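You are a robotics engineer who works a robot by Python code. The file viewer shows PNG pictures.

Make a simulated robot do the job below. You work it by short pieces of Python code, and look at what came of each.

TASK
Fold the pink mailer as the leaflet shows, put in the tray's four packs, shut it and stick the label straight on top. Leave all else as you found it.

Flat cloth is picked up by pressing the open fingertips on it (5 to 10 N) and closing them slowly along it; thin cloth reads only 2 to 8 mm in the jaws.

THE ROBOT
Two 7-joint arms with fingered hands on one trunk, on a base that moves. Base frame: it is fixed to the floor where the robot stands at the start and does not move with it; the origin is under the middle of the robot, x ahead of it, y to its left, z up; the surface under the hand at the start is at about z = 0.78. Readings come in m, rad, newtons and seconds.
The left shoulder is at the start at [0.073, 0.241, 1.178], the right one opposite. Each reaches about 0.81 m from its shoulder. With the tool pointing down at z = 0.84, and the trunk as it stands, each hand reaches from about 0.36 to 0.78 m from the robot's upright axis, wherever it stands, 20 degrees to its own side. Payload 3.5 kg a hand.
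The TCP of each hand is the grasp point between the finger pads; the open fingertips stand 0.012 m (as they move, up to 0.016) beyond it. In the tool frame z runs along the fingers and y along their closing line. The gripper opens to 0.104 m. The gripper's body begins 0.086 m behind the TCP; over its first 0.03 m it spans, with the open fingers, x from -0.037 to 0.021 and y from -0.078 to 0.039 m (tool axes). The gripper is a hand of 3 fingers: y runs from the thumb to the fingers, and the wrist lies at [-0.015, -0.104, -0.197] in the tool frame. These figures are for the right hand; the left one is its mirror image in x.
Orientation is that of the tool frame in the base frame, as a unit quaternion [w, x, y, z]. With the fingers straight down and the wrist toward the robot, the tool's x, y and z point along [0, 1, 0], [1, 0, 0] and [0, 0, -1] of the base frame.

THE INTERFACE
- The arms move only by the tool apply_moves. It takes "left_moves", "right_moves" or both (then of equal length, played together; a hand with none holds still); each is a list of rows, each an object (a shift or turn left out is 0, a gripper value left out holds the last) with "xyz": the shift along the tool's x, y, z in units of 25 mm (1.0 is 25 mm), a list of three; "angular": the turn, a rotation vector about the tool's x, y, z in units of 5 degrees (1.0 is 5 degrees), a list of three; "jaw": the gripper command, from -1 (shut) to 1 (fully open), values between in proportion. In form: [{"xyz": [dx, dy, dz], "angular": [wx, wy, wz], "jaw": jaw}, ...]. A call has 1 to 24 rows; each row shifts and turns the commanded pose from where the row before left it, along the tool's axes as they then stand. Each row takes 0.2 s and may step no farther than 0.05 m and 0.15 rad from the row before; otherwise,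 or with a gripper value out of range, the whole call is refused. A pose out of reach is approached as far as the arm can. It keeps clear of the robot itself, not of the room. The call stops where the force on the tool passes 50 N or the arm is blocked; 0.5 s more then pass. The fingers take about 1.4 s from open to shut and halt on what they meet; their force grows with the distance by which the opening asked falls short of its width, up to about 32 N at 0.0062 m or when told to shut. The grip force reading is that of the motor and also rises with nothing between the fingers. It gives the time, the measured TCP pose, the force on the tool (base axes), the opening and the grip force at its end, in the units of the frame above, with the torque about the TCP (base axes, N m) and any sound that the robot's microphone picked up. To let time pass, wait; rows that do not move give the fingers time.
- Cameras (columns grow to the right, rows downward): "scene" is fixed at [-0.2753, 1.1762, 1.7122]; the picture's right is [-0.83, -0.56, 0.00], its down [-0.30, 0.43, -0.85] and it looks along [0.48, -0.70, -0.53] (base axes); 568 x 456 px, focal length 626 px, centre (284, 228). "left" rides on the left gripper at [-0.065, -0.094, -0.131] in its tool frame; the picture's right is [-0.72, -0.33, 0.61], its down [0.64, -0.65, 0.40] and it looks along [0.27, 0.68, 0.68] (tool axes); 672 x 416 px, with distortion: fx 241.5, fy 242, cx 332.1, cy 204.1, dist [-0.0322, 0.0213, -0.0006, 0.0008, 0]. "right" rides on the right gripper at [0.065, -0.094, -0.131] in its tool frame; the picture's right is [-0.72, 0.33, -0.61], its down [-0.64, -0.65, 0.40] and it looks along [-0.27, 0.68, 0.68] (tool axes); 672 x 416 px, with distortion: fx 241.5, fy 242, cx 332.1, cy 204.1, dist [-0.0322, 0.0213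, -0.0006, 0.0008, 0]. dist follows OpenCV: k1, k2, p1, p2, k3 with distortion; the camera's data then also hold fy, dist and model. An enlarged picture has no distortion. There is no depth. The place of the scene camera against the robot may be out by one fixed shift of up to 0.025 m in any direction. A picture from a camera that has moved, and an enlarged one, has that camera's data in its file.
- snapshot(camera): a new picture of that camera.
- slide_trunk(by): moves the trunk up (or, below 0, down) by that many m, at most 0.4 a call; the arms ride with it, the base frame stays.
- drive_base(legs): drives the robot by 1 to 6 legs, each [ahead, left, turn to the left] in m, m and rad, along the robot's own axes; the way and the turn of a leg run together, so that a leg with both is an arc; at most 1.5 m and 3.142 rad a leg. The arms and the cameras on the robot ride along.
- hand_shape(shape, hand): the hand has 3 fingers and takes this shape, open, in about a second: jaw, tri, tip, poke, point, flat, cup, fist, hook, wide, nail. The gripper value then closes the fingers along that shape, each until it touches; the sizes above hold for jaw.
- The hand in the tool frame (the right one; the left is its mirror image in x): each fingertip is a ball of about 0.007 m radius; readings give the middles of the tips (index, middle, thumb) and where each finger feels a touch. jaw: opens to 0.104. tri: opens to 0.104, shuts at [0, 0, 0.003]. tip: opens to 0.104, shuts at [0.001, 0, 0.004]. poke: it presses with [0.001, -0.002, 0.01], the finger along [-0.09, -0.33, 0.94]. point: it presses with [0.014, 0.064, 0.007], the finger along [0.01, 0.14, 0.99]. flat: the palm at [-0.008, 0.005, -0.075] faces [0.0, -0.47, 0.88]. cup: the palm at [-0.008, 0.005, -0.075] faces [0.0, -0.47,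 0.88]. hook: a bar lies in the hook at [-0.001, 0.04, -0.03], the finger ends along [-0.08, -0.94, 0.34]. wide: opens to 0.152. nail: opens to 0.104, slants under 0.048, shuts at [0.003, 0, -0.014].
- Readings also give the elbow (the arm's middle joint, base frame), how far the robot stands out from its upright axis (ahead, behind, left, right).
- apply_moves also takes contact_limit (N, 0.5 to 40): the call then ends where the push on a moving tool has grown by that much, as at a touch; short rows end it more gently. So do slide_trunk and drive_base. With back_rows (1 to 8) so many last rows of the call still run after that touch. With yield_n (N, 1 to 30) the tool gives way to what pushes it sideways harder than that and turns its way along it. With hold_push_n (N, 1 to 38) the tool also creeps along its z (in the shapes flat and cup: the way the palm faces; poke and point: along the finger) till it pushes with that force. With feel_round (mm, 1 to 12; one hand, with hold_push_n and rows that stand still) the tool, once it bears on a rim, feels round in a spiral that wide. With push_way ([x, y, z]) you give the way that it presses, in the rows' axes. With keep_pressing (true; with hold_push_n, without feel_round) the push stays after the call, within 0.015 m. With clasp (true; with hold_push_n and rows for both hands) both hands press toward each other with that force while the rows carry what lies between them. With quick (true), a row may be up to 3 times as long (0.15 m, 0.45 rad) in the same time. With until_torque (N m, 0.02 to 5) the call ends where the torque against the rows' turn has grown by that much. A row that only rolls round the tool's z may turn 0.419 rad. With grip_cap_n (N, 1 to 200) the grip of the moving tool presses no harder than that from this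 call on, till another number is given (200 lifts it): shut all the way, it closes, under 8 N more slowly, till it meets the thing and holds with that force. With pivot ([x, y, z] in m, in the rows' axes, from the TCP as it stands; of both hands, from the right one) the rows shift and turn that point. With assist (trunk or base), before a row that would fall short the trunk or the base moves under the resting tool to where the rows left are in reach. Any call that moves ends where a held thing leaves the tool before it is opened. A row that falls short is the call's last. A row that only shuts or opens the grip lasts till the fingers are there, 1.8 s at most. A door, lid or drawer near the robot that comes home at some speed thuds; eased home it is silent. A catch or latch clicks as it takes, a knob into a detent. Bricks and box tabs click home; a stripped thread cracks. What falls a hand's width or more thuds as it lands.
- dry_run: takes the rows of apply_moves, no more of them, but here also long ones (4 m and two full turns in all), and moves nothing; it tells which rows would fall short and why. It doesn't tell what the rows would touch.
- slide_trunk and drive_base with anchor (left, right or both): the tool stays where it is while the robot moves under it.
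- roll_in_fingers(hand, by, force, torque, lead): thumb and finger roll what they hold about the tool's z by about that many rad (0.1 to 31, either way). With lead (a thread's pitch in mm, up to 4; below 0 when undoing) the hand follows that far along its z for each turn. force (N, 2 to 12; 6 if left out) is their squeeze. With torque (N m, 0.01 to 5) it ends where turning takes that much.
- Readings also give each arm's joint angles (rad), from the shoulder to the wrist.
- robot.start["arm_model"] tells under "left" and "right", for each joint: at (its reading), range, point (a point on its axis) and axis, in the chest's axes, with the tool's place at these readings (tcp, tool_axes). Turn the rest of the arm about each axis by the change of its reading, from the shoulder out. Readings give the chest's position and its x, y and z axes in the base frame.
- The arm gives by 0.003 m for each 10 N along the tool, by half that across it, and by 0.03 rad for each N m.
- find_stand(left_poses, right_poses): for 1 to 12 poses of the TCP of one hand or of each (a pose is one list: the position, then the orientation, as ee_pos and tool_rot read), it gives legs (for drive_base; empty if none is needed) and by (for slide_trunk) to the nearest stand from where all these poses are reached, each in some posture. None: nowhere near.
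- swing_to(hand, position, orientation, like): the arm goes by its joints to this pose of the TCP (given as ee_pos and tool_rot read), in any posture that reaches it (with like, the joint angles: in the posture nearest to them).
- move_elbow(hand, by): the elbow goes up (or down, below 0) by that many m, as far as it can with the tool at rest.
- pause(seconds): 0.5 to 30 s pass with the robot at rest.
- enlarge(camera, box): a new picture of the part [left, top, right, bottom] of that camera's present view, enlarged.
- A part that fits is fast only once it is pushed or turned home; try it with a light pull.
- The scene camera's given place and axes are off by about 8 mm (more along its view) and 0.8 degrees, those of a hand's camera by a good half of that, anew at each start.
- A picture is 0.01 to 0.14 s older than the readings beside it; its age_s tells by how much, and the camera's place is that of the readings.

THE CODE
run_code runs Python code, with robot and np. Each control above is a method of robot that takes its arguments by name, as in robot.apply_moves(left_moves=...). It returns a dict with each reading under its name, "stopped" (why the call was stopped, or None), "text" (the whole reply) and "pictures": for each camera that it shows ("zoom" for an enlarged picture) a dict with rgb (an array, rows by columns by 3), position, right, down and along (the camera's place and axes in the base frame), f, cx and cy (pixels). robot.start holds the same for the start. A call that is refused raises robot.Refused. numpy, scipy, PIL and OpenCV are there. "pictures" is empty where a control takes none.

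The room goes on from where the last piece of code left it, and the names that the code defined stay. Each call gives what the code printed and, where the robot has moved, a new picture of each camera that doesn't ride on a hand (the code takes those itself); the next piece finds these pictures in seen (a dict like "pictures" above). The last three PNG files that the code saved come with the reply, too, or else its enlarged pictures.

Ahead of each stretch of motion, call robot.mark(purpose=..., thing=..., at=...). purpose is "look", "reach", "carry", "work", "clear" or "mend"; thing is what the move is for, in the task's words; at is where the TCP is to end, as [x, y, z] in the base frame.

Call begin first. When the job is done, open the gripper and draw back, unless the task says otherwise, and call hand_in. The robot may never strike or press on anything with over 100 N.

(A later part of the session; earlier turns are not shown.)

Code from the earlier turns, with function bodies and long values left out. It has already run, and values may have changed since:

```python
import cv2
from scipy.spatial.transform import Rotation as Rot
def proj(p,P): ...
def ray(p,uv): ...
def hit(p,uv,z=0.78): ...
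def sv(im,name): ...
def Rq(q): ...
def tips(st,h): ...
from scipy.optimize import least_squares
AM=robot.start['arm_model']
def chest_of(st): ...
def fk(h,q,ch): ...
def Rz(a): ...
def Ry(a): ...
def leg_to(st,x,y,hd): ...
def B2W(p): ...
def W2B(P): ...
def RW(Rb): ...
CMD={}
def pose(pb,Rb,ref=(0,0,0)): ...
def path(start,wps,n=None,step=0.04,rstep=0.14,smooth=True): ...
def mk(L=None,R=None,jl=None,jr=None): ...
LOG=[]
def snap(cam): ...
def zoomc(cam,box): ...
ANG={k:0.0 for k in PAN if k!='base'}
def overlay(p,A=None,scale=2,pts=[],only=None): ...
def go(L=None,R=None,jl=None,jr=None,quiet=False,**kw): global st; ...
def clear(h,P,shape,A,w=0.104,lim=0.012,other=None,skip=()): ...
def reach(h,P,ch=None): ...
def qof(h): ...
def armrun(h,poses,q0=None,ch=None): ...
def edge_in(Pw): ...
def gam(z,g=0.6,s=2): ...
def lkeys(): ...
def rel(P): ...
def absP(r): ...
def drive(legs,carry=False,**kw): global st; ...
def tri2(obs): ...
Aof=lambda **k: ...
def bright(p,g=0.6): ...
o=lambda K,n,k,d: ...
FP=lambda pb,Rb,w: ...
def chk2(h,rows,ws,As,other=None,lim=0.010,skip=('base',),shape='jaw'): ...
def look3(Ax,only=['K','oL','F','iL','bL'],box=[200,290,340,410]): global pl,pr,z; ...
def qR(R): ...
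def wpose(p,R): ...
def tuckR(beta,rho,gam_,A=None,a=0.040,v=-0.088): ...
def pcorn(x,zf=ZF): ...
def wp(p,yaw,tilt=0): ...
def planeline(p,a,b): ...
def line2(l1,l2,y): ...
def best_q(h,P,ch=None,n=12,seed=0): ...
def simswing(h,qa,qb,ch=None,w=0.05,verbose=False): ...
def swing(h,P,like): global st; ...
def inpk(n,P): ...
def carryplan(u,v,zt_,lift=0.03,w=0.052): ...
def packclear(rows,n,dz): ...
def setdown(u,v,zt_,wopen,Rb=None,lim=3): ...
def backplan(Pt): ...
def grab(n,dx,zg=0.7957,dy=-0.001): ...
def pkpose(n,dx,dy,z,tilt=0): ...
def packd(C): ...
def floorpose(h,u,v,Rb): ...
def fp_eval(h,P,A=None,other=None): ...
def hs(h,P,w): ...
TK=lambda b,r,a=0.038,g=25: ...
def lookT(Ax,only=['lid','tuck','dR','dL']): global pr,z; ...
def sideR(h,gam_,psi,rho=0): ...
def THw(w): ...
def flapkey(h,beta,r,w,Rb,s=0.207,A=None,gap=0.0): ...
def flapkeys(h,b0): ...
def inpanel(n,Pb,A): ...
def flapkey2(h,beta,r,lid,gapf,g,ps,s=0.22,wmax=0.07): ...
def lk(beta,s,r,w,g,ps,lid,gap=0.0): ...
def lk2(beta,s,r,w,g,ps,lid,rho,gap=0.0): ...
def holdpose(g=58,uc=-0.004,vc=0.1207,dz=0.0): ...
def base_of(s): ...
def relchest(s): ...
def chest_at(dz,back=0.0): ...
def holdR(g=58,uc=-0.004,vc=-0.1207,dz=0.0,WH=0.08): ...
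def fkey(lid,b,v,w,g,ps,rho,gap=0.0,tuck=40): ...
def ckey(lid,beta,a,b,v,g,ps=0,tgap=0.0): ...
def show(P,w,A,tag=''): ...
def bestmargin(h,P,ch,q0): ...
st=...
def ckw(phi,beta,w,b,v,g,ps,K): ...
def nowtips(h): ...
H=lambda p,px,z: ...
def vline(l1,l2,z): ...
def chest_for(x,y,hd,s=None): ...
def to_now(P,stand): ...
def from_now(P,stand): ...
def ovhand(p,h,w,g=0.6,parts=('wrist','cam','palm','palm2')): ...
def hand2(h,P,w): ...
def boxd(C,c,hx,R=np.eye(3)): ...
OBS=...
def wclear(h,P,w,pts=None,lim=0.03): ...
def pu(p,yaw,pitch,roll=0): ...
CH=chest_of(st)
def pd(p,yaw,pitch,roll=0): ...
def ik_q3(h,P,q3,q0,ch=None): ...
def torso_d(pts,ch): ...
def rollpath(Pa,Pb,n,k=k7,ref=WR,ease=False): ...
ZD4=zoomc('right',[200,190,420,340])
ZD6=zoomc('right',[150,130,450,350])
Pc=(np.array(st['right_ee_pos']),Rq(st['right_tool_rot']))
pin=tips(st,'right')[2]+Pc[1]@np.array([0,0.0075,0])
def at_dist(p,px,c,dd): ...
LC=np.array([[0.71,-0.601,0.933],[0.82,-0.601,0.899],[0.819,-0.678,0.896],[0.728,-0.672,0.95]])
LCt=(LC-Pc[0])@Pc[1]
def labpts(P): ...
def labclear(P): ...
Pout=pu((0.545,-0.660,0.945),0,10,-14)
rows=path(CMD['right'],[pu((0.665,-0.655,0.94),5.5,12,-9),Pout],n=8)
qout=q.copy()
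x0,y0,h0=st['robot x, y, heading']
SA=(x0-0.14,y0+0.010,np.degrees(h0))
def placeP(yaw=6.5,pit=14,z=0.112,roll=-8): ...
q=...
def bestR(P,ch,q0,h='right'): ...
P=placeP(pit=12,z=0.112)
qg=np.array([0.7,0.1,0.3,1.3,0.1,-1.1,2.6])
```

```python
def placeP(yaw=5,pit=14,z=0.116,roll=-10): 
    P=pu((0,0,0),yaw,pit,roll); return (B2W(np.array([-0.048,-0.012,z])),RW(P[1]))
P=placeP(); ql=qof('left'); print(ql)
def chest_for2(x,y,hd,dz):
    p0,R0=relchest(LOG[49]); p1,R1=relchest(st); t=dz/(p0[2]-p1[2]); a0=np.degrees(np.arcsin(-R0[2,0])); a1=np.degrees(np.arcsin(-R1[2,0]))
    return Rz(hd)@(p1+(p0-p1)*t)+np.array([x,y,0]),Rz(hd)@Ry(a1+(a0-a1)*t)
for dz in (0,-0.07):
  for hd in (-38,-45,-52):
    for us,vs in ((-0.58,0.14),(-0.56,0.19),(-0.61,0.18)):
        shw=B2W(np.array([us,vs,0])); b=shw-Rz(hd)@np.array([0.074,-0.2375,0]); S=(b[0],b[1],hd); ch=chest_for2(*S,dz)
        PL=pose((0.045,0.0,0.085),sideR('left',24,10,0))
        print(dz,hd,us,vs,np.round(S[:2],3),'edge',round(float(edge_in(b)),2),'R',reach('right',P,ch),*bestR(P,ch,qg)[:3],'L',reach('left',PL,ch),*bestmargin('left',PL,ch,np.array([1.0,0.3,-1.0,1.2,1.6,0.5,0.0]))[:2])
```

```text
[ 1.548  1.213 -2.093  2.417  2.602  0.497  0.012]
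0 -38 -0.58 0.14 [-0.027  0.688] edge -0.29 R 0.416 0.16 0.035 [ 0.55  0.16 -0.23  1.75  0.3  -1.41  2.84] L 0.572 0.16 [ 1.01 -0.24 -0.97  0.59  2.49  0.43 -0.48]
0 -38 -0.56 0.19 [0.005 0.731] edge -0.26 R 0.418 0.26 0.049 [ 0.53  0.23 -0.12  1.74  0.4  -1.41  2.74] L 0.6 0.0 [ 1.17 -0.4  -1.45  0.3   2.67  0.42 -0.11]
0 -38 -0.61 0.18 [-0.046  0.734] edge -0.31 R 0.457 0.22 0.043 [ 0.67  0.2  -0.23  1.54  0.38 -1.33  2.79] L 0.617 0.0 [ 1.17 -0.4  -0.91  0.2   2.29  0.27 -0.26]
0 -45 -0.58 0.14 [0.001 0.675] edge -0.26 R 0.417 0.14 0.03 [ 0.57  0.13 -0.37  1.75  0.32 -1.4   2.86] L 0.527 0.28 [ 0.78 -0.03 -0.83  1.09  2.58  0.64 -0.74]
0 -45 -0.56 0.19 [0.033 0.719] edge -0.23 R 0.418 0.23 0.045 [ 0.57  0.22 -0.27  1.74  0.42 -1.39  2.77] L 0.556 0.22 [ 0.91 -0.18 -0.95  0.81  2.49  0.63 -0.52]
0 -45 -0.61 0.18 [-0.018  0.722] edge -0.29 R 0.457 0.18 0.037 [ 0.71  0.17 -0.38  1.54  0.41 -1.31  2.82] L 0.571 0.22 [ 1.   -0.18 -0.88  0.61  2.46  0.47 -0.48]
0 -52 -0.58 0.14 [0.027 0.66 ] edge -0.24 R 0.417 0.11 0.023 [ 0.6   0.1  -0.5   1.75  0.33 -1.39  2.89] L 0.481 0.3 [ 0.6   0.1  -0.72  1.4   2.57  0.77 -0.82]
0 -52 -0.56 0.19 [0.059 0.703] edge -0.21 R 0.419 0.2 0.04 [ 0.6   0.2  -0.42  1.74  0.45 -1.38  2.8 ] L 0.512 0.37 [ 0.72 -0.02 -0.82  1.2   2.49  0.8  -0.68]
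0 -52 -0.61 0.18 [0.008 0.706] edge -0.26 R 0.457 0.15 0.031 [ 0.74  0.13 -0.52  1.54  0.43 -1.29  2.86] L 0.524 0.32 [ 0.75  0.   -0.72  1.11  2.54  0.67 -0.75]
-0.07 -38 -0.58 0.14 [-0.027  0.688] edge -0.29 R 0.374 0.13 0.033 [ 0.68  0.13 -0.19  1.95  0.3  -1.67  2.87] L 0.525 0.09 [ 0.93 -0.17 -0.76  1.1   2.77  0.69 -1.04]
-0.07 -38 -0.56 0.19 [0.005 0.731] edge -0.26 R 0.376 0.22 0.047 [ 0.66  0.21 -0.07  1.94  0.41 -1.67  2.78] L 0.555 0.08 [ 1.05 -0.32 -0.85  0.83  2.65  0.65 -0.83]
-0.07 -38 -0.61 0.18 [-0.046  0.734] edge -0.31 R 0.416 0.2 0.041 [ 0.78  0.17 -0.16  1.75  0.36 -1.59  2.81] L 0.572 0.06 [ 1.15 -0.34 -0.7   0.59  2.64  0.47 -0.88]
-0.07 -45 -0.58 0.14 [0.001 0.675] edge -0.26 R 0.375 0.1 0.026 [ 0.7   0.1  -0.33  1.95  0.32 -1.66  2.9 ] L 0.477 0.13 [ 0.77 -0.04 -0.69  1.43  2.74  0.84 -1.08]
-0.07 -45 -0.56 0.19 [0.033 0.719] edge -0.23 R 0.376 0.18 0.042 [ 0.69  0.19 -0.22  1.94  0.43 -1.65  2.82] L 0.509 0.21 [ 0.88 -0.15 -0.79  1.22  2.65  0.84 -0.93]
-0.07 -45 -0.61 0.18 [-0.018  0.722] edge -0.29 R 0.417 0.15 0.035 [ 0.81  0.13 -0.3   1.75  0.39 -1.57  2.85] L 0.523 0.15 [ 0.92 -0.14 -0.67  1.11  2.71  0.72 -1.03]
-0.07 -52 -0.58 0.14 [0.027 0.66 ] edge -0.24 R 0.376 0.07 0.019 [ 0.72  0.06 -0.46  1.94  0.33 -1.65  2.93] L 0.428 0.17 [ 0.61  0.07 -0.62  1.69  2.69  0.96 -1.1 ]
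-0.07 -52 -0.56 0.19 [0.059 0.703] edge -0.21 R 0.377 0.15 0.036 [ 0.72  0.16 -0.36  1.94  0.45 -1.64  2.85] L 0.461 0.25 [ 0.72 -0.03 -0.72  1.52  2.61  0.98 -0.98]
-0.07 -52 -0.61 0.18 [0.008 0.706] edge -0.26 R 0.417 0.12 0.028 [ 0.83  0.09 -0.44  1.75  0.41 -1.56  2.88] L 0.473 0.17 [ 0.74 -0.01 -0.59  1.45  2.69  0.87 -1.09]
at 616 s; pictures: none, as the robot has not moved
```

```python
S3=(0.01,0.70,-47.0)
Pout=pu((0.548,-0.663,0.945),0,8,-17)
rows=path(CMD['right'],[pu((0.665,-0.656,0.94),5.5,11,-10),Pout],n=8)
print([ (wclear('right',P,0.0,lim=0.03)[:1],labclear(P)[0]) for P in rows])
def arcpts(S0,S1,n=8):
    leg=leg_to({'robot x, y, heading':(S0[0],S0[1],np.radians(S0[2]))},*S1); out=[]
    for t in np.linspace(0,1,n+1)[1:]:
        th=leg[2]*t; a=np.sinc(th/np.pi); b=(1-np.cos(th))/th if abs(th)>1e-9 else 0
        p=np.array(S0[:2])+Rz(S0[2])[:2,:2]@np.array([[a,-b],[b,a]])@(np.array(leg[:2])*t); out.append((p[0],p[1],S0[2]+np.degrees(th)))
    return leg,out
legA,ptsA=arcpts((x0,y0,np.degrees(h0)),SA,3); legB,ptsB=arcpts(SA,S3,10); print(legA,legB)
for S in ptsA+ptsB[:4]+ptsB[-2:]:
    P=from_now(Pout,S); print(np.round(S,2),wclear('right',P,0,lim=0.03),labclear(P)[0],wclear('left',from_now(CMD['left'],S),0.05,lim=0.05),'lamp',round(np.hypot(S[0]+0.30,S[1]+0.72)-0.405,3))
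robot.mark(purpose='carry',thing='label',at=placeP()[0].tolist())
go(R=rows); print(qof('right'),st['right_elbow'])
pr=snap('right'); sv(gam(pr,0.55,2),'a.png'); z=zoomc('left',[420,170,672,350]); sv(gam(z,0.6,2),'c.png')
```

```text
[([(22, 'shelf', 'cam')], (45, 'disp')), ([(21, 'shelf', 'cam')], (50, 'disp')), ([(21, 'shelf', 'cam')], (52, 'disp')), ([(22, 'shelf', 'cam')], (53, 'disp')), ([(24, 'shelf', 'cam')], (37, 'leaflet')), ([(25, 'shelf', 'cam')], (22, 'leaflet')), ([(27, 'shelf', 'cam')], (14, 'leaflet')), ([(28, 'shelf', 'cam')], (18, 'leaflet'))]
[-0.13755031932694375, 0.0279268625709334, 0.0] [-0.15405799798448486, 1.0258513704837955, -0.9493047484373349]
[-0.09 -0.29  7.39] [(28, 'shelf', 'cam')] (20, 'leaflet') [] lamp 0.076
[-0.14 -0.28  7.39] [(27, 'shelf', 'cam')] (23, 'leaflet') [] lamp 0.061
[-0.19 -0.28  7.39] [(26, 'shelf', 'cam')] (32, 'leaflet') [] lamp 0.05
[-0.21 -0.18  1.95] [] (75, 'leaflet') [] lamp 0.144
[-0.22 -0.08 -3.49] [] (79, 'shirt') [] lamp 0.244
[-0.23  0.03 -8.93] [] (79, 'shirt') [] lamp 0.346
[ -0.22   0.13 -14.37] [] (79, 'shirt') [] lamp 0.45
[ -0.05   0.62 -41.56] [] (137, 'table') [] lamp 0.954
[  0.01   0.7  -47.  ] [] (143, 'table') [] lamp 1.048
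t 618.7 stopped: None
right tcp [ 0.3387 -0.7784  0.1649] err [ 0.3  1.3 -0.1] 0.25 F [ 0.  -0.4  0.4] w 0.0 gf 12.4 elb [-0.08 -0.79  0.12]
   tips [[344.0, -782.8, 164.3], [337.3, -769.3, 157.0], [340.6, -775.4, 169.2]]
   >> right_touch: [[0.0037, -0.0007, 0.0033], [-0.0089, -0.0013, 0.0006], [0.0, 0.0003, 0.0037]]
   >> right joints allow a turn about the tool's z of: [1.396, -4.712]
[ 0.328  0.171  0.384  2.072  0.086 -1.484  2.768] [0.1431, -0.5698, 0.8999]
at 619 s; pictures: scene, a.png, c.png
```

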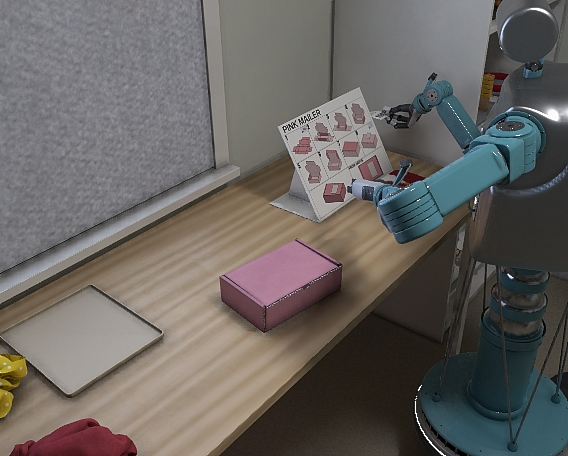

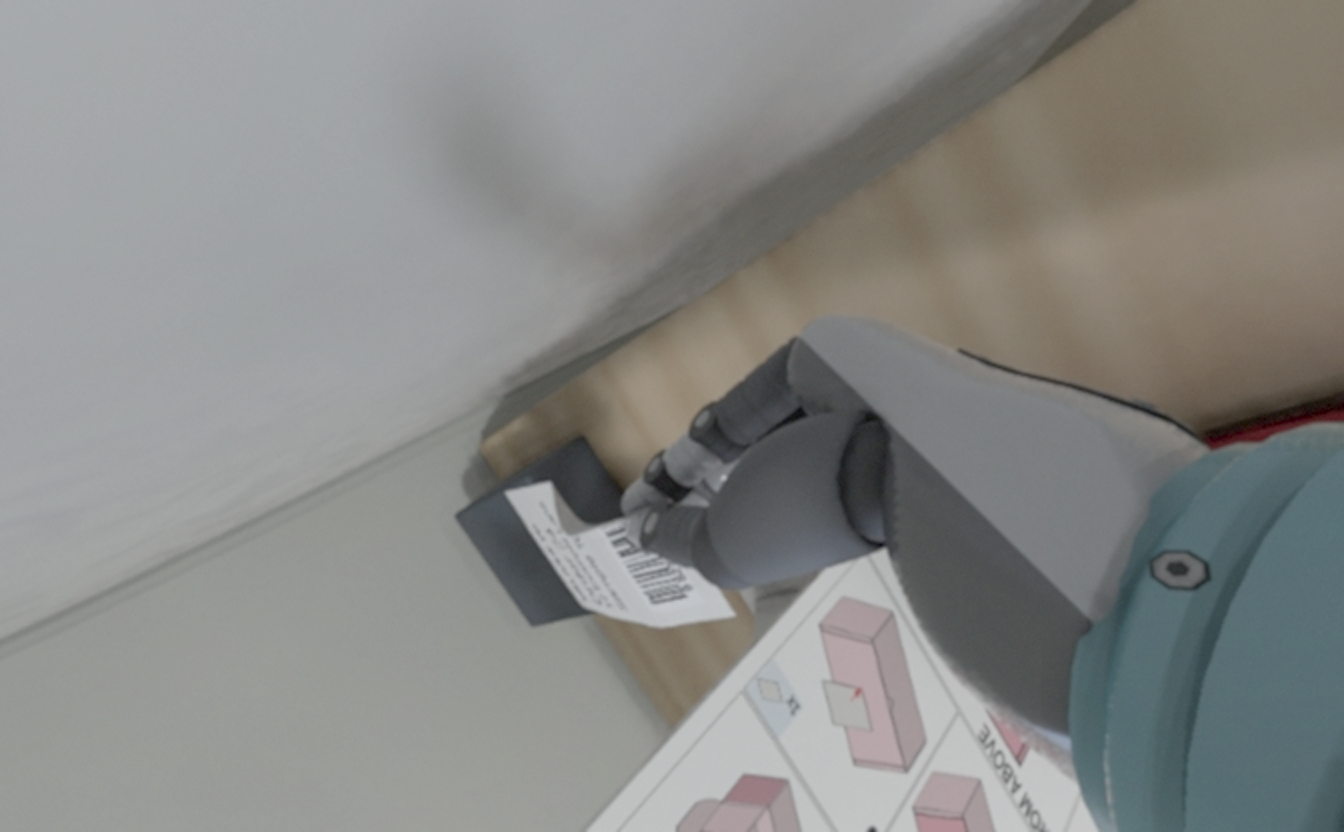

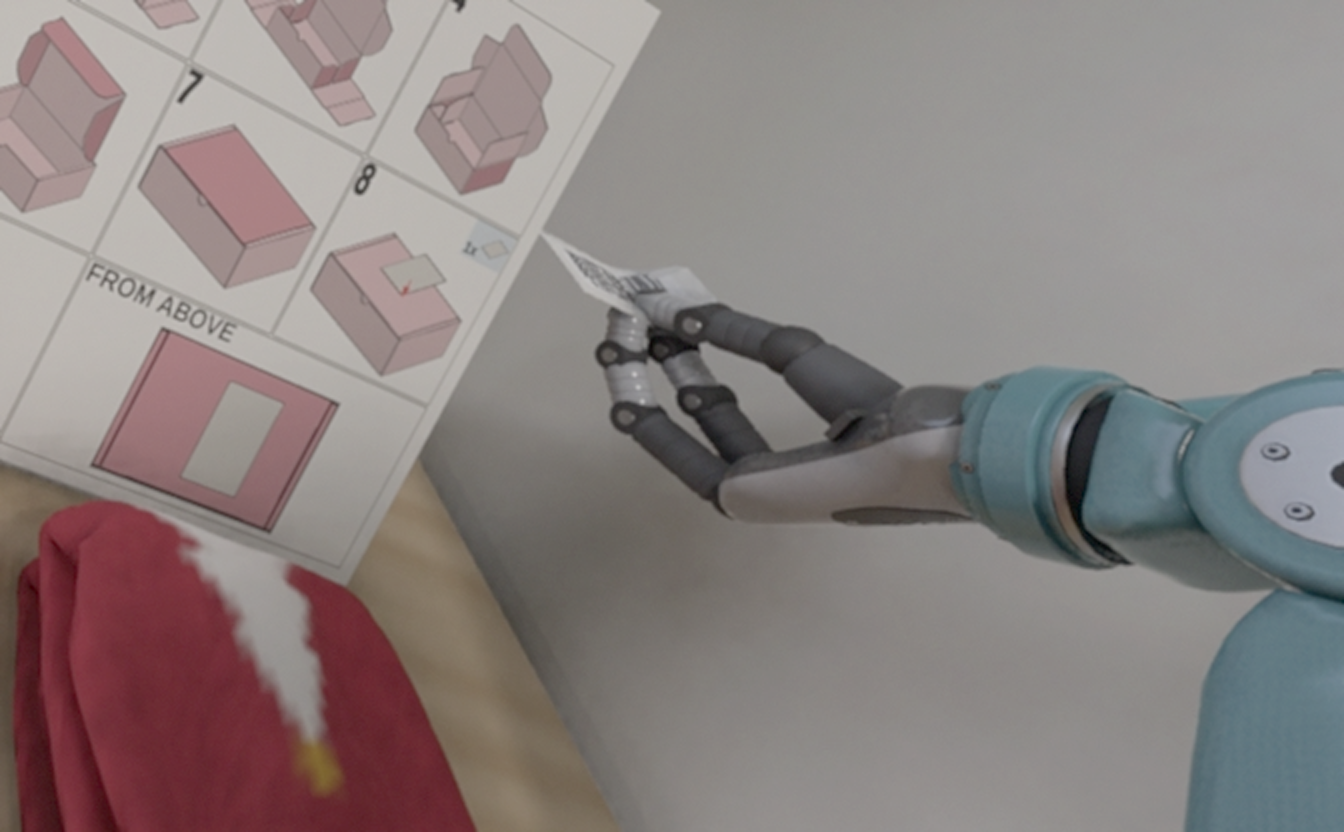

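```python
SB=(-0.13,0.20,-17.0)
legA,ptsA=arcpts((x0,y0,np.degrees(h0)),SA,3); legB,ptsB=arcpts(SA,SB,8); legC,ptsC=arcpts(SB,S3,6)
worst=99
for S in ptsA+ptsB+ptsC:
    P=from_now(CMD['right'],S); c=wclear('right',P,0,lim=0.03)+wclear('left',from_now(CMD['left'],S),0.05,lim=0.05); worst=min([worst,labclear(P)[0][0]]+[x[0] for x in c])
print(worst,[np.round(S,2).tolist() for S in ptsB[1::2]+ptsC[1::2]])
if worst>=15:
    drive([legA,legB,legC])
    pr=snap('right'); sv(gam(pr,0.55,2),'a.png'); pl=snap('left'); sv(overlay(bright(pl),ANG,only=['lid']),'b.png')
```

```text
20 [[-0.19, -0.16, 1.29], [-0.18, -0.04, -4.8], [-0.16, 0.08, -10.9], [-0.13, 0.2, -17.0], [-0.11, 0.37, -27.0], [-0.07, 0.54, -37.0], [0.01, 0.7, -47.0]]
[ 0.0061  0.6963 -0.821 ]
t 625.2 stopped: None
left tcp [-0.1342  0.2678  0.1852] err [-0.8  0.1 -0.8] 0.09 F [ 0.5 -0.4 -0.4] w 0.0507 gf 0.0 elb [-0.08  0.73  0.37]
   tips [[-108.3, 248.6, 186.1], [-106.5, 254.3, 169.8], [-165.5, 279.9, 187.5]]
right tcp [-0.3115 -0.2666  0.1636] err [-0.1  1.1 -0.9] 0.07 F [-0.   0.2 -0.5] w 0.0 gf 12.0 elb [-0.56  0.07  0.12]
   tips [[-312.1, -273.5, 163.0], [-305.7, -260.5, 157.7], [-308.2, -268.0, 167.5]]
   >> right_touch: [[0.0022, -0.0007, 0.004], [-0.0085, -0.0017, 0.0], [0.0, -0.0012, 0.003]]
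at 625 s; pictures: scene, a.png, b.png
```

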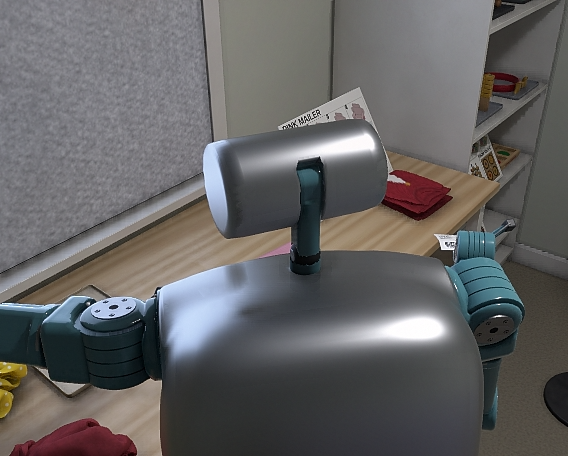

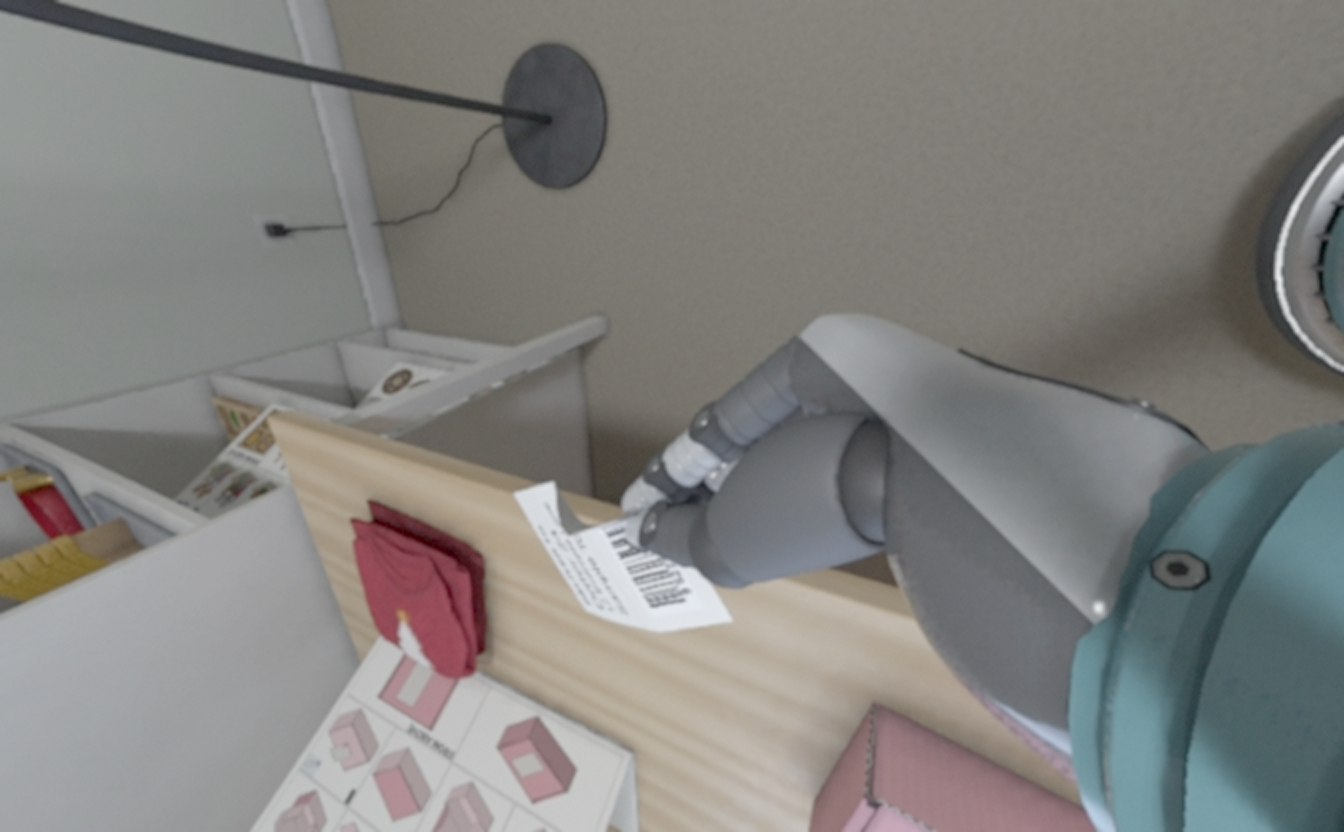

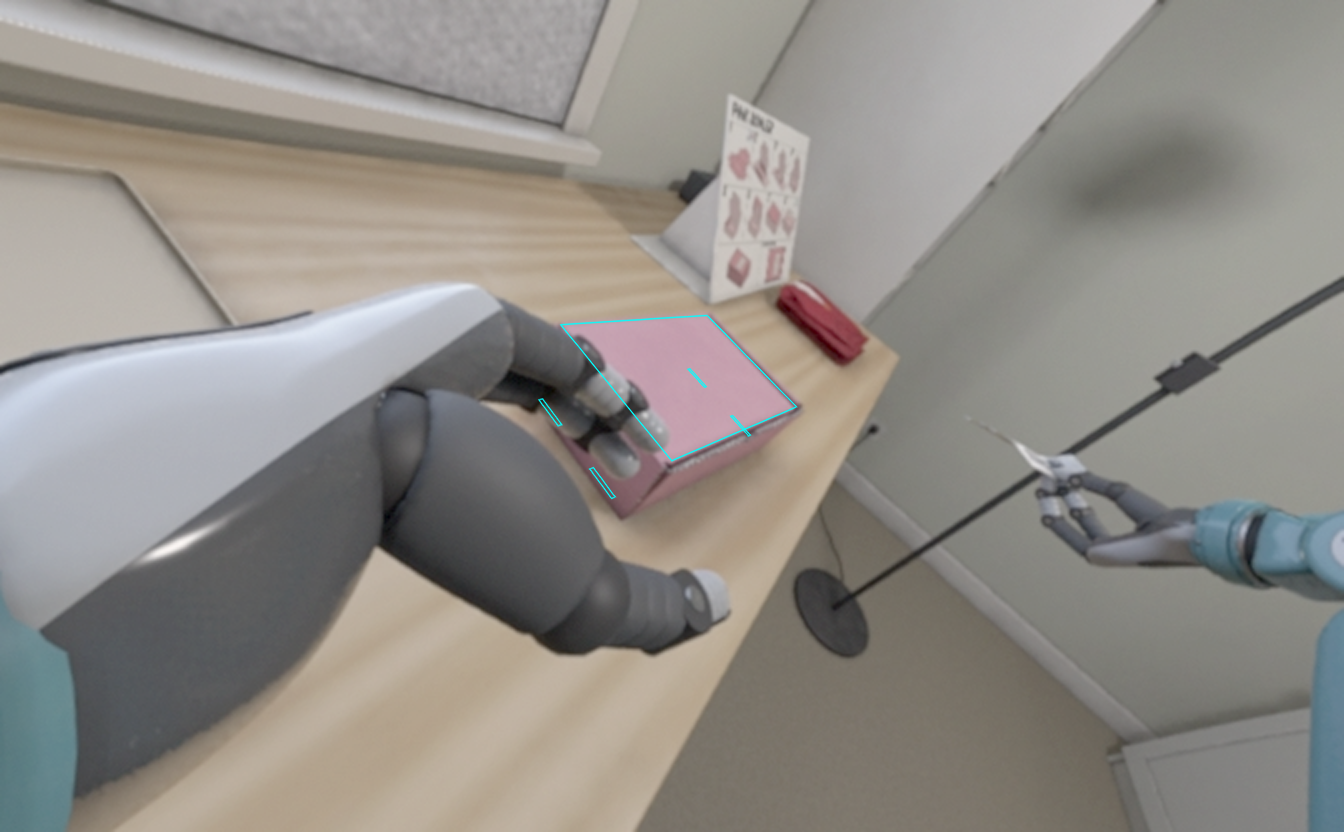

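```python
CH=chest_of(st)
Ph=placeP(yaw=5,pit=13,z=0.146,roll=-12)
rowsR=path(CMD['right'],[Ph],n=12); q=qof('right')
for i,P in enumerate(rowsR+[placeP(yaw=5,pit=14,roll=-12)]):
    m,td,q,e=bestR(P,CH,q)
    if i%2 or i==12: print(i,m,td,q,e,reach('right',P),clear('right',P,'jaw',ANG,w=0,lim=0.02))
print('L')
for g,ps,rho in ((24,10,0),(30,10,10),(18,10,0),(35,15,15),(24,20,0),(24,0,0),(30,5,-10)):
    PLh=pose((0.045,0.07,0.13),sideR('left',g,ps,rho),(0.011,0.007,0.004)); PLp=pose((0.045,0.0,0.083),sideR('left',g,ps,rho),(0.011,0.007,0.004))
    rr=armrun('left',path(CMD['left'],[PLh],n=12)+path(PLh,[PLp],n=4))
    print(g,ps,rho,reach('left',PLp),[round(r['m'],2) for r in rr][1::2],round(max(r['ep'] for r in rr),4),np.round(rr[-1]['q'],2),np.round(W2B(rr[-1]['pts'][3]),2))
```

```text
1 0.22 0.043 [ 0.33  0.17  0.26  2.1   0.11 -1.51  2.78] 0.0 0.341 []
3 0.2 0.042 [ 0.35  0.17  0.13  2.09  0.14 -1.53  2.8 ] 0.0 0.342 []
5 0.19 0.04 [ 0.4   0.17  0.    2.05  0.17 -1.53  2.81] 0.0 0.351 []
7 0.17 0.038 [ 0.46  0.16 -0.13  1.98  0.21 -1.52  2.83] 0.0 0.367 []
9 0.16 0.035 [ 0.55  0.16 -0.26  1.88  0.27 -1.49  2.84] 0.0 0.39 []
11 0.15 0.033 [ 0.66  0.15 -0.39  1.74  0.36 -1.43  2.85] 0.0 0.418 []
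12 0.16 0.033 [ 0.63  0.16 -0.41  1.69  0.35 -1.36  2.84] 0.0 0.429 [(5, 'middle', 'F'), (5, 'middle', 'lid'), (6, 'middle', 'tuck'), (11, 'index', 'lid'), (12, 'index', 'tuck'), (13, 'index', 'F')]
L
24 10 0 0.525 [np.float64(0.17), np.float64(0.08), np.float64(0.0), np.float64(0.0), np.float64(0.0), np.float64(0.05), np.float64(0.15), np.float64(0.27)] 0.0031 [ 0.8  -0.04 -0.83  1.1   2.59  0.69 -0.74] [-0.18  0.43  0.18]
30 10 10 0.529 [np.float64(0.15), np.float64(0.06), np.float64(0.0), np.float64(0.0), np.float64(0.0), np.float64(0.12), np.float64(0.19), np.float64(0.28)] 0.0028 [ 0.92  0.   -1.09  1.07  2.58  0.84 -0.65] [-0.16  0.42  0.2 ]
18 10 0 0.529 [np.float64(0.18), np.float64(0.15), np.float64(0.1), np.float64(0.05), np.float64(0.01), np.float64(0.0), np.float64(0.03), np.float64(0.07)] 0.0 [ 1.23  0.11 -1.75  1.07  2.79  0.88  0.14] [-0.1   0.42  0.26]
35 15 15 0.54 [np.float64(0.12), np.float64(0.01), np.float64(0.0), np.float64(0.0), np.float64(0.12), np.float64(0.29), np.float64(0.36), np.float64(0.27)] 0.0038 [ 0.87 -0.13 -0.95  0.97  2.41  0.94 -0.78] [-0.19  0.4   0.2 ]
24 20 0 0.535 [np.float64(0.15), np.float64(0.06), np.float64(0.0), np.float64(0.0), np.float64(0.05), np.float64(0.17), np.float64(0.24), np.float64(0.32)] 0.0025 [ 0.89 -0.07 -1.02  1.01  2.54  0.93 -0.46] [-0.18  0.41  0.2 ]
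24 0 0 0.523 [np.float64(0.18), np.float64(0.11), np.float64(0.05), np.float64(0.0), np.float64(0.0), np.float64(0.0), np.float64(0.0), np.float64(0.03)] 0.003 [ 1.02  0.16 -1.24  1.12  2.83  0.59 -0.51] [-0.12  0.45  0.22]
30 5 -10 0.522 [np.float64(0.11), np.float64(0.0), np.float64(0.0), np.float64(0.0), np.float64(0.0), np.float64(0.0), np.float64(0.0), np.float64(0.0)] 0.0116 [ 1.67 -0.01 -2.57  1.02  2.86  0.46  1.01] [-0.09  0.39  0.37]
at 625 s; pictures: none, as the robot has not moved
```

```python
Ph=placeP(yaw=5,pit=13,z=0.142,roll=-13)
rowsR=path(CMD['right'],[Ph],n=13)
d=robot.dry_run(**mk(None,rowsR)[0]); print(d['text'][:60])
if 'every row' in d['text']:
    robot.mark(purpose='carry',thing='label',at=placeP()[0].tolist())
    go(R=rowsR); print(qof('right'))
    def lookLab():
        global ZR_,ZL_
        uv=proj(snap('right'),B2W(np.array([0,0,0.085]))); ZR_=zoomc('right',[int(uv[0]-150),int(uv[1]-115),int(uv[0]+150),min(416,int(uv[1]+115))])
        uv=proj(snap('left'),B2W(np.array([0,0,0.095]))); s_=0.125/np.linalg.norm(B2W(np.array([0,0,0.09]))-np.array(st['left_ee_pos'])-Rq(st['left_tool_rot'])@np.array([-0.065,-0.094,-0.131]))*242
        ZL_=zoomc('left',[int(uv[0]-s_*1.3),int(uv[1]-s_*0.8),int(uv[0]+s_*1.3),min(416,int(uv[1]+s_*0.8))])
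        for p,nm in ((ZR_,'a.png'),(ZL_,'b.png')):
            im=gam(p,0.7,2).copy()
            for poly,col in (([(-0.058,-0.038),(0.058,-0.038),(0.058,0.038),(-0.058,0.038)],(0,200,0)),([(-0.077,-0.113),(0.078,-0.113),(0.078,0.113),(-0.077,0.113)],(0,255,255))):
                Q=B2W(np.array([(a,b,0.0755+0.0015*a/0.078) for a,b in poly])); cv2.polylines(im,[np.int32(2*proj(p,Q))],True,col,1)
            sv(im,nm)
    lookLab()
```

```text
every row is in reach
right fingertips at the last pose, as 
t 629.0 stopped: None
right tcp [-0.0466 -0.0126  0.1422] err [ 1.4 -0.6  0.2] 0.18 F [ 0.  -0.9  0. ] w 0.0 gf 11.6 elb [-0.45  0.08  0.15]
   tips [[-42.2, -17.8, 140.8], [-47.2, -3.8, 136.8], [-42.9, -11.4, 145.9]]
   >> right_touch: [[0.0028, 0.0001, 0.0043], [-0.0085, -0.0017, 0.0017], [-0.0003, -0.0002, 0.0031]]
   >> right joints allow a turn about the tool's z of: [1.396, -5.585]
[ 0.592 -0.01  -0.232  1.737  0.23  -1.461  2.655]
at 629 s; pictures: scene, a.png, b.png
```

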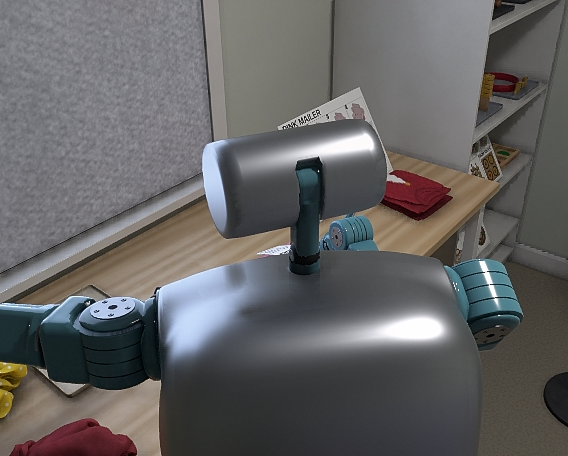

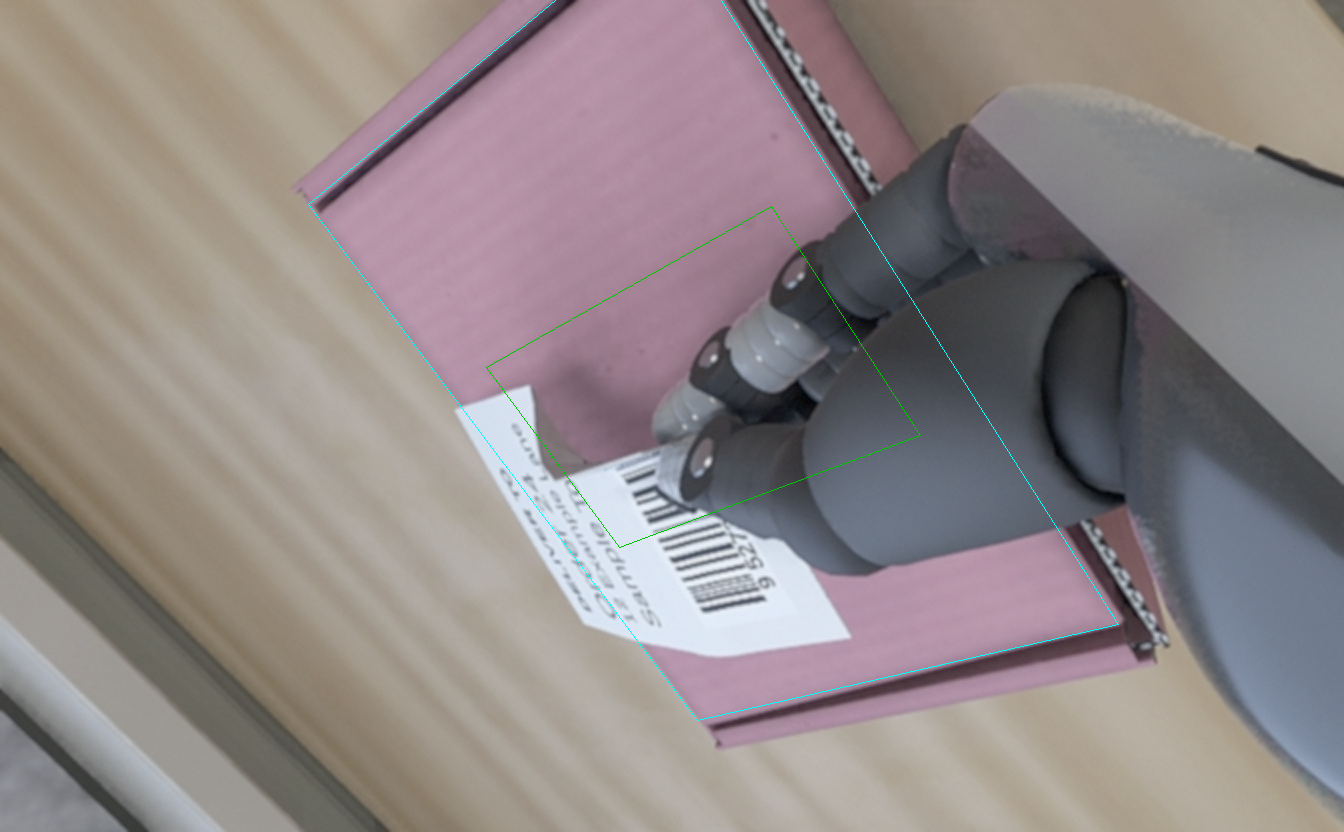

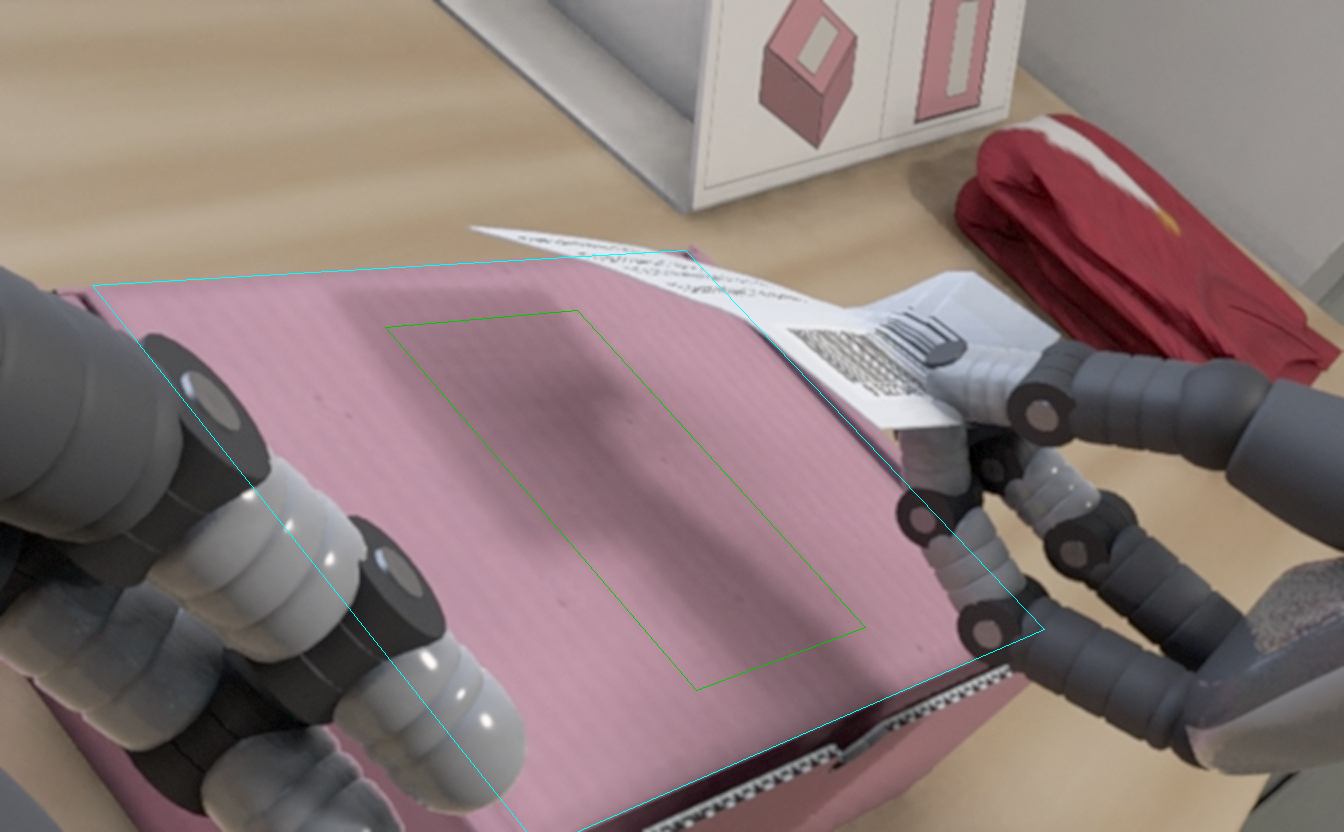

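```python
T2=lambda a,b:(np.round(W2B(tri2([(ZR_,a),(ZL_,b)])[0]),4),tri2([(ZR_,a),(ZL_,b)])[1])
NL,_=T2((850,637),(882,428)); FL,_=T2((585,624),(470,227))
print('NL',T2((850,637),(882,428)),'FL',T2((585,624),(470,227)),'kink',T2((712,656),(742,317)),np.linalg.norm(NL-FL))
print('NR',T2((556,479),(975,272)),T2((556,479),(945,272)))
print('FR',[np.round(W2B(np.array(x)),4) for x in at_dist(ZR_,(455,409),B2W(FL),0.0762)])
for x in at_dist(ZR_,(455,409),B2W(FL),0.0762): print(2*proj(ZL_,np.array(x)))
Hb=lambda p,px,z: np.round(W2B(hit(p,np.array(px)/2,0.78+z)),4)
print('lid R cam',Hb(ZR_,(316,212),0.077),Hb(ZR_,(706,727),0.077),Hb(ZR_,(1120,627),0.073),'walls',Hb(ZR_,(292,188),0.0753),Hb(ZR_,(718,748),0.0753),Hb(ZR_,(1156,662),0.0753))
print('lid L cam',Hb(ZL_,(88,291),0.077),Hb(ZL_,(684,250),0.077),Hb(ZL_,(692,245),0.0753))
print('pinch',W2B(tips(st,'right')))
```

```text
NL (array([-0.0532,  0.0368,  0.1472]), [0.6, 0.6]) FL (array([0.0517, 0.039 , 0.1118]), [0.3, 0.3]) kink (array([-0.0143,  0.0366,  0.1425]), [0.3, 0.3]) 0.11073396046380712
NR (array([-0.0272, -0.0255,  0.1614]), [0.9, 0.9]) (array([-0.0224, -0.0239,  0.1571]), [1.1, 1.1])
FR [array([ 0.0459, -0.037 ,  0.107 ]), array([ 0.0617, -0.034 ,  0.093 ])]
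[664.5999 250.7547]
[591.0545 253.6157]
lid R cam [ 0.0774 -0.1096  0.077 ] [0.0762 0.1163 0.077 ] [-0.0767  0.1148  0.073 ] walls [ 0.0816 -0.1205  0.0753] [0.0797 0.1281 0.0753] [-0.081   0.1266  0.0753]
lid L cam [0.0765 0.1152 0.077 ] [ 0.0784 -0.1125  0.077 ] [ 0.0822 -0.123   0.0753]
pinch [[-0.0422 -0.0178  0.1408]
 [-0.0472 -0.0038  0.1368]
 [-0.0429 -0.0114  0.1459]]
at 629 s; pictures: none, as the robot has not moved
```

```python
Pc=(np.array(st['right_ee_pos']),Rq(st['right_tool_rot']))
LCb=np.array([NL,FL,[0.049,-0.0365,0.105],[-0.025,-0.025,0.159]]); LCt=(B2W(LCb)-Pc[0])@Pc[1]
def placeQ(yaw,pit,roll,far=(0.0585,0.002,0.0765)):
    R=RW(pu((0,0,0),yaw,pit,roll)[1]); return (B2W(np.array(far))-R@((LCt[1]+LCt[2])/2),R)
for yaw,pit,roll in ((5,18,-16),(5,18,-18),(6,18,-17),(5,22,-18)):
    P=placeQ(yaw,pit,roll); c=W2B(P[0]+LCt@P[1].T); print(yaw,pit,roll,np.round(W2B(P[0]),4),np.round(c[:3],4).tolist(),clear('right',P,'jaw',Aof(lid=90),w=0,lim=0.02)[:2],bestR(P,CH,qof('right'))[:2])
```

```text
5 18 -16 [-0.035  -0.0109  0.1192] [[-0.0419, 0.0386, 0.122], [0.0596, 0.0399, 0.0777], [0.0574, -0.0359, 0.0753]] [(10, 'middle', 'lid'), (11, 'middle', 'F')] (0.16, 0.032)
5 18 -18 [-0.035  -0.0105  0.1193] [[-0.0424, 0.039, 0.1204], [0.0591, 0.0399, 0.0764], [0.0579, -0.0359, 0.0766]] [(10, 'middle', 'lid'), (11, 'middle', 'F')] (0.16, 0.033)
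6 18 -17 [-0.0348 -0.0123  0.1192] [[-0.0428, 0.0371, 0.1212], [0.0587, 0.0399, 0.077], [0.0583, -0.0359, 0.076]] [(10, 'middle', 'lid'), (11, 'middle', 'F')] (0.17, 0.035)
5 22 -18 [-0.0318 -0.0102  0.1258] [[-0.0392, 0.0393, 0.1271], [0.0591, 0.0399, 0.0761], [0.0579, -0.0359, 0.0769]] [(19, 'middle', 'lid')] (0.16, 0.032)
at 629 s; pictures: none, as the robot has not moved
```

```python
Pl=placeQ(5.2,18,-18,far=(0.0575,0.002,0.0755))
mid=placeQ(5.2,18,-18,far=(0.0575,0.002,0.088))
rows=path(CMD['right'],[mid],n=3)+path(mid,[Pl],n=3)
robot.mark(purpose='carry',thing='label, onto the lid',at=Pl[0].tolist())
go(R=rows); print(qof('right')); lookLab()
```

```text
t 630.5 stopped: None
right tcp [-0.036  -0.0104  0.1185] err [-0.   0.4  0.2] 0.55 F [ 0.1 -0.6 -0.4] w 0.0 gf 12.5 elb [-0.45  0.09  0.15]
   tips [[-31.6, -15.6, 117.3], [-37.3, -2.2, 112.5], [-32.0, -8.9, 121.8]]
   >> right_touch: [[0.0033, 0.0, 0.0043], [-0.008, -0.002, 0.0005], [0.0005, -0.0008, 0.0028]]
   >> right joints allow a turn about the tool's z of: [1.745, -5.411]
[ 0.628 -0.019 -0.293  1.632  0.148 -1.438  2.632]
at 631 s; pictures: scene, a.png, b.png
```

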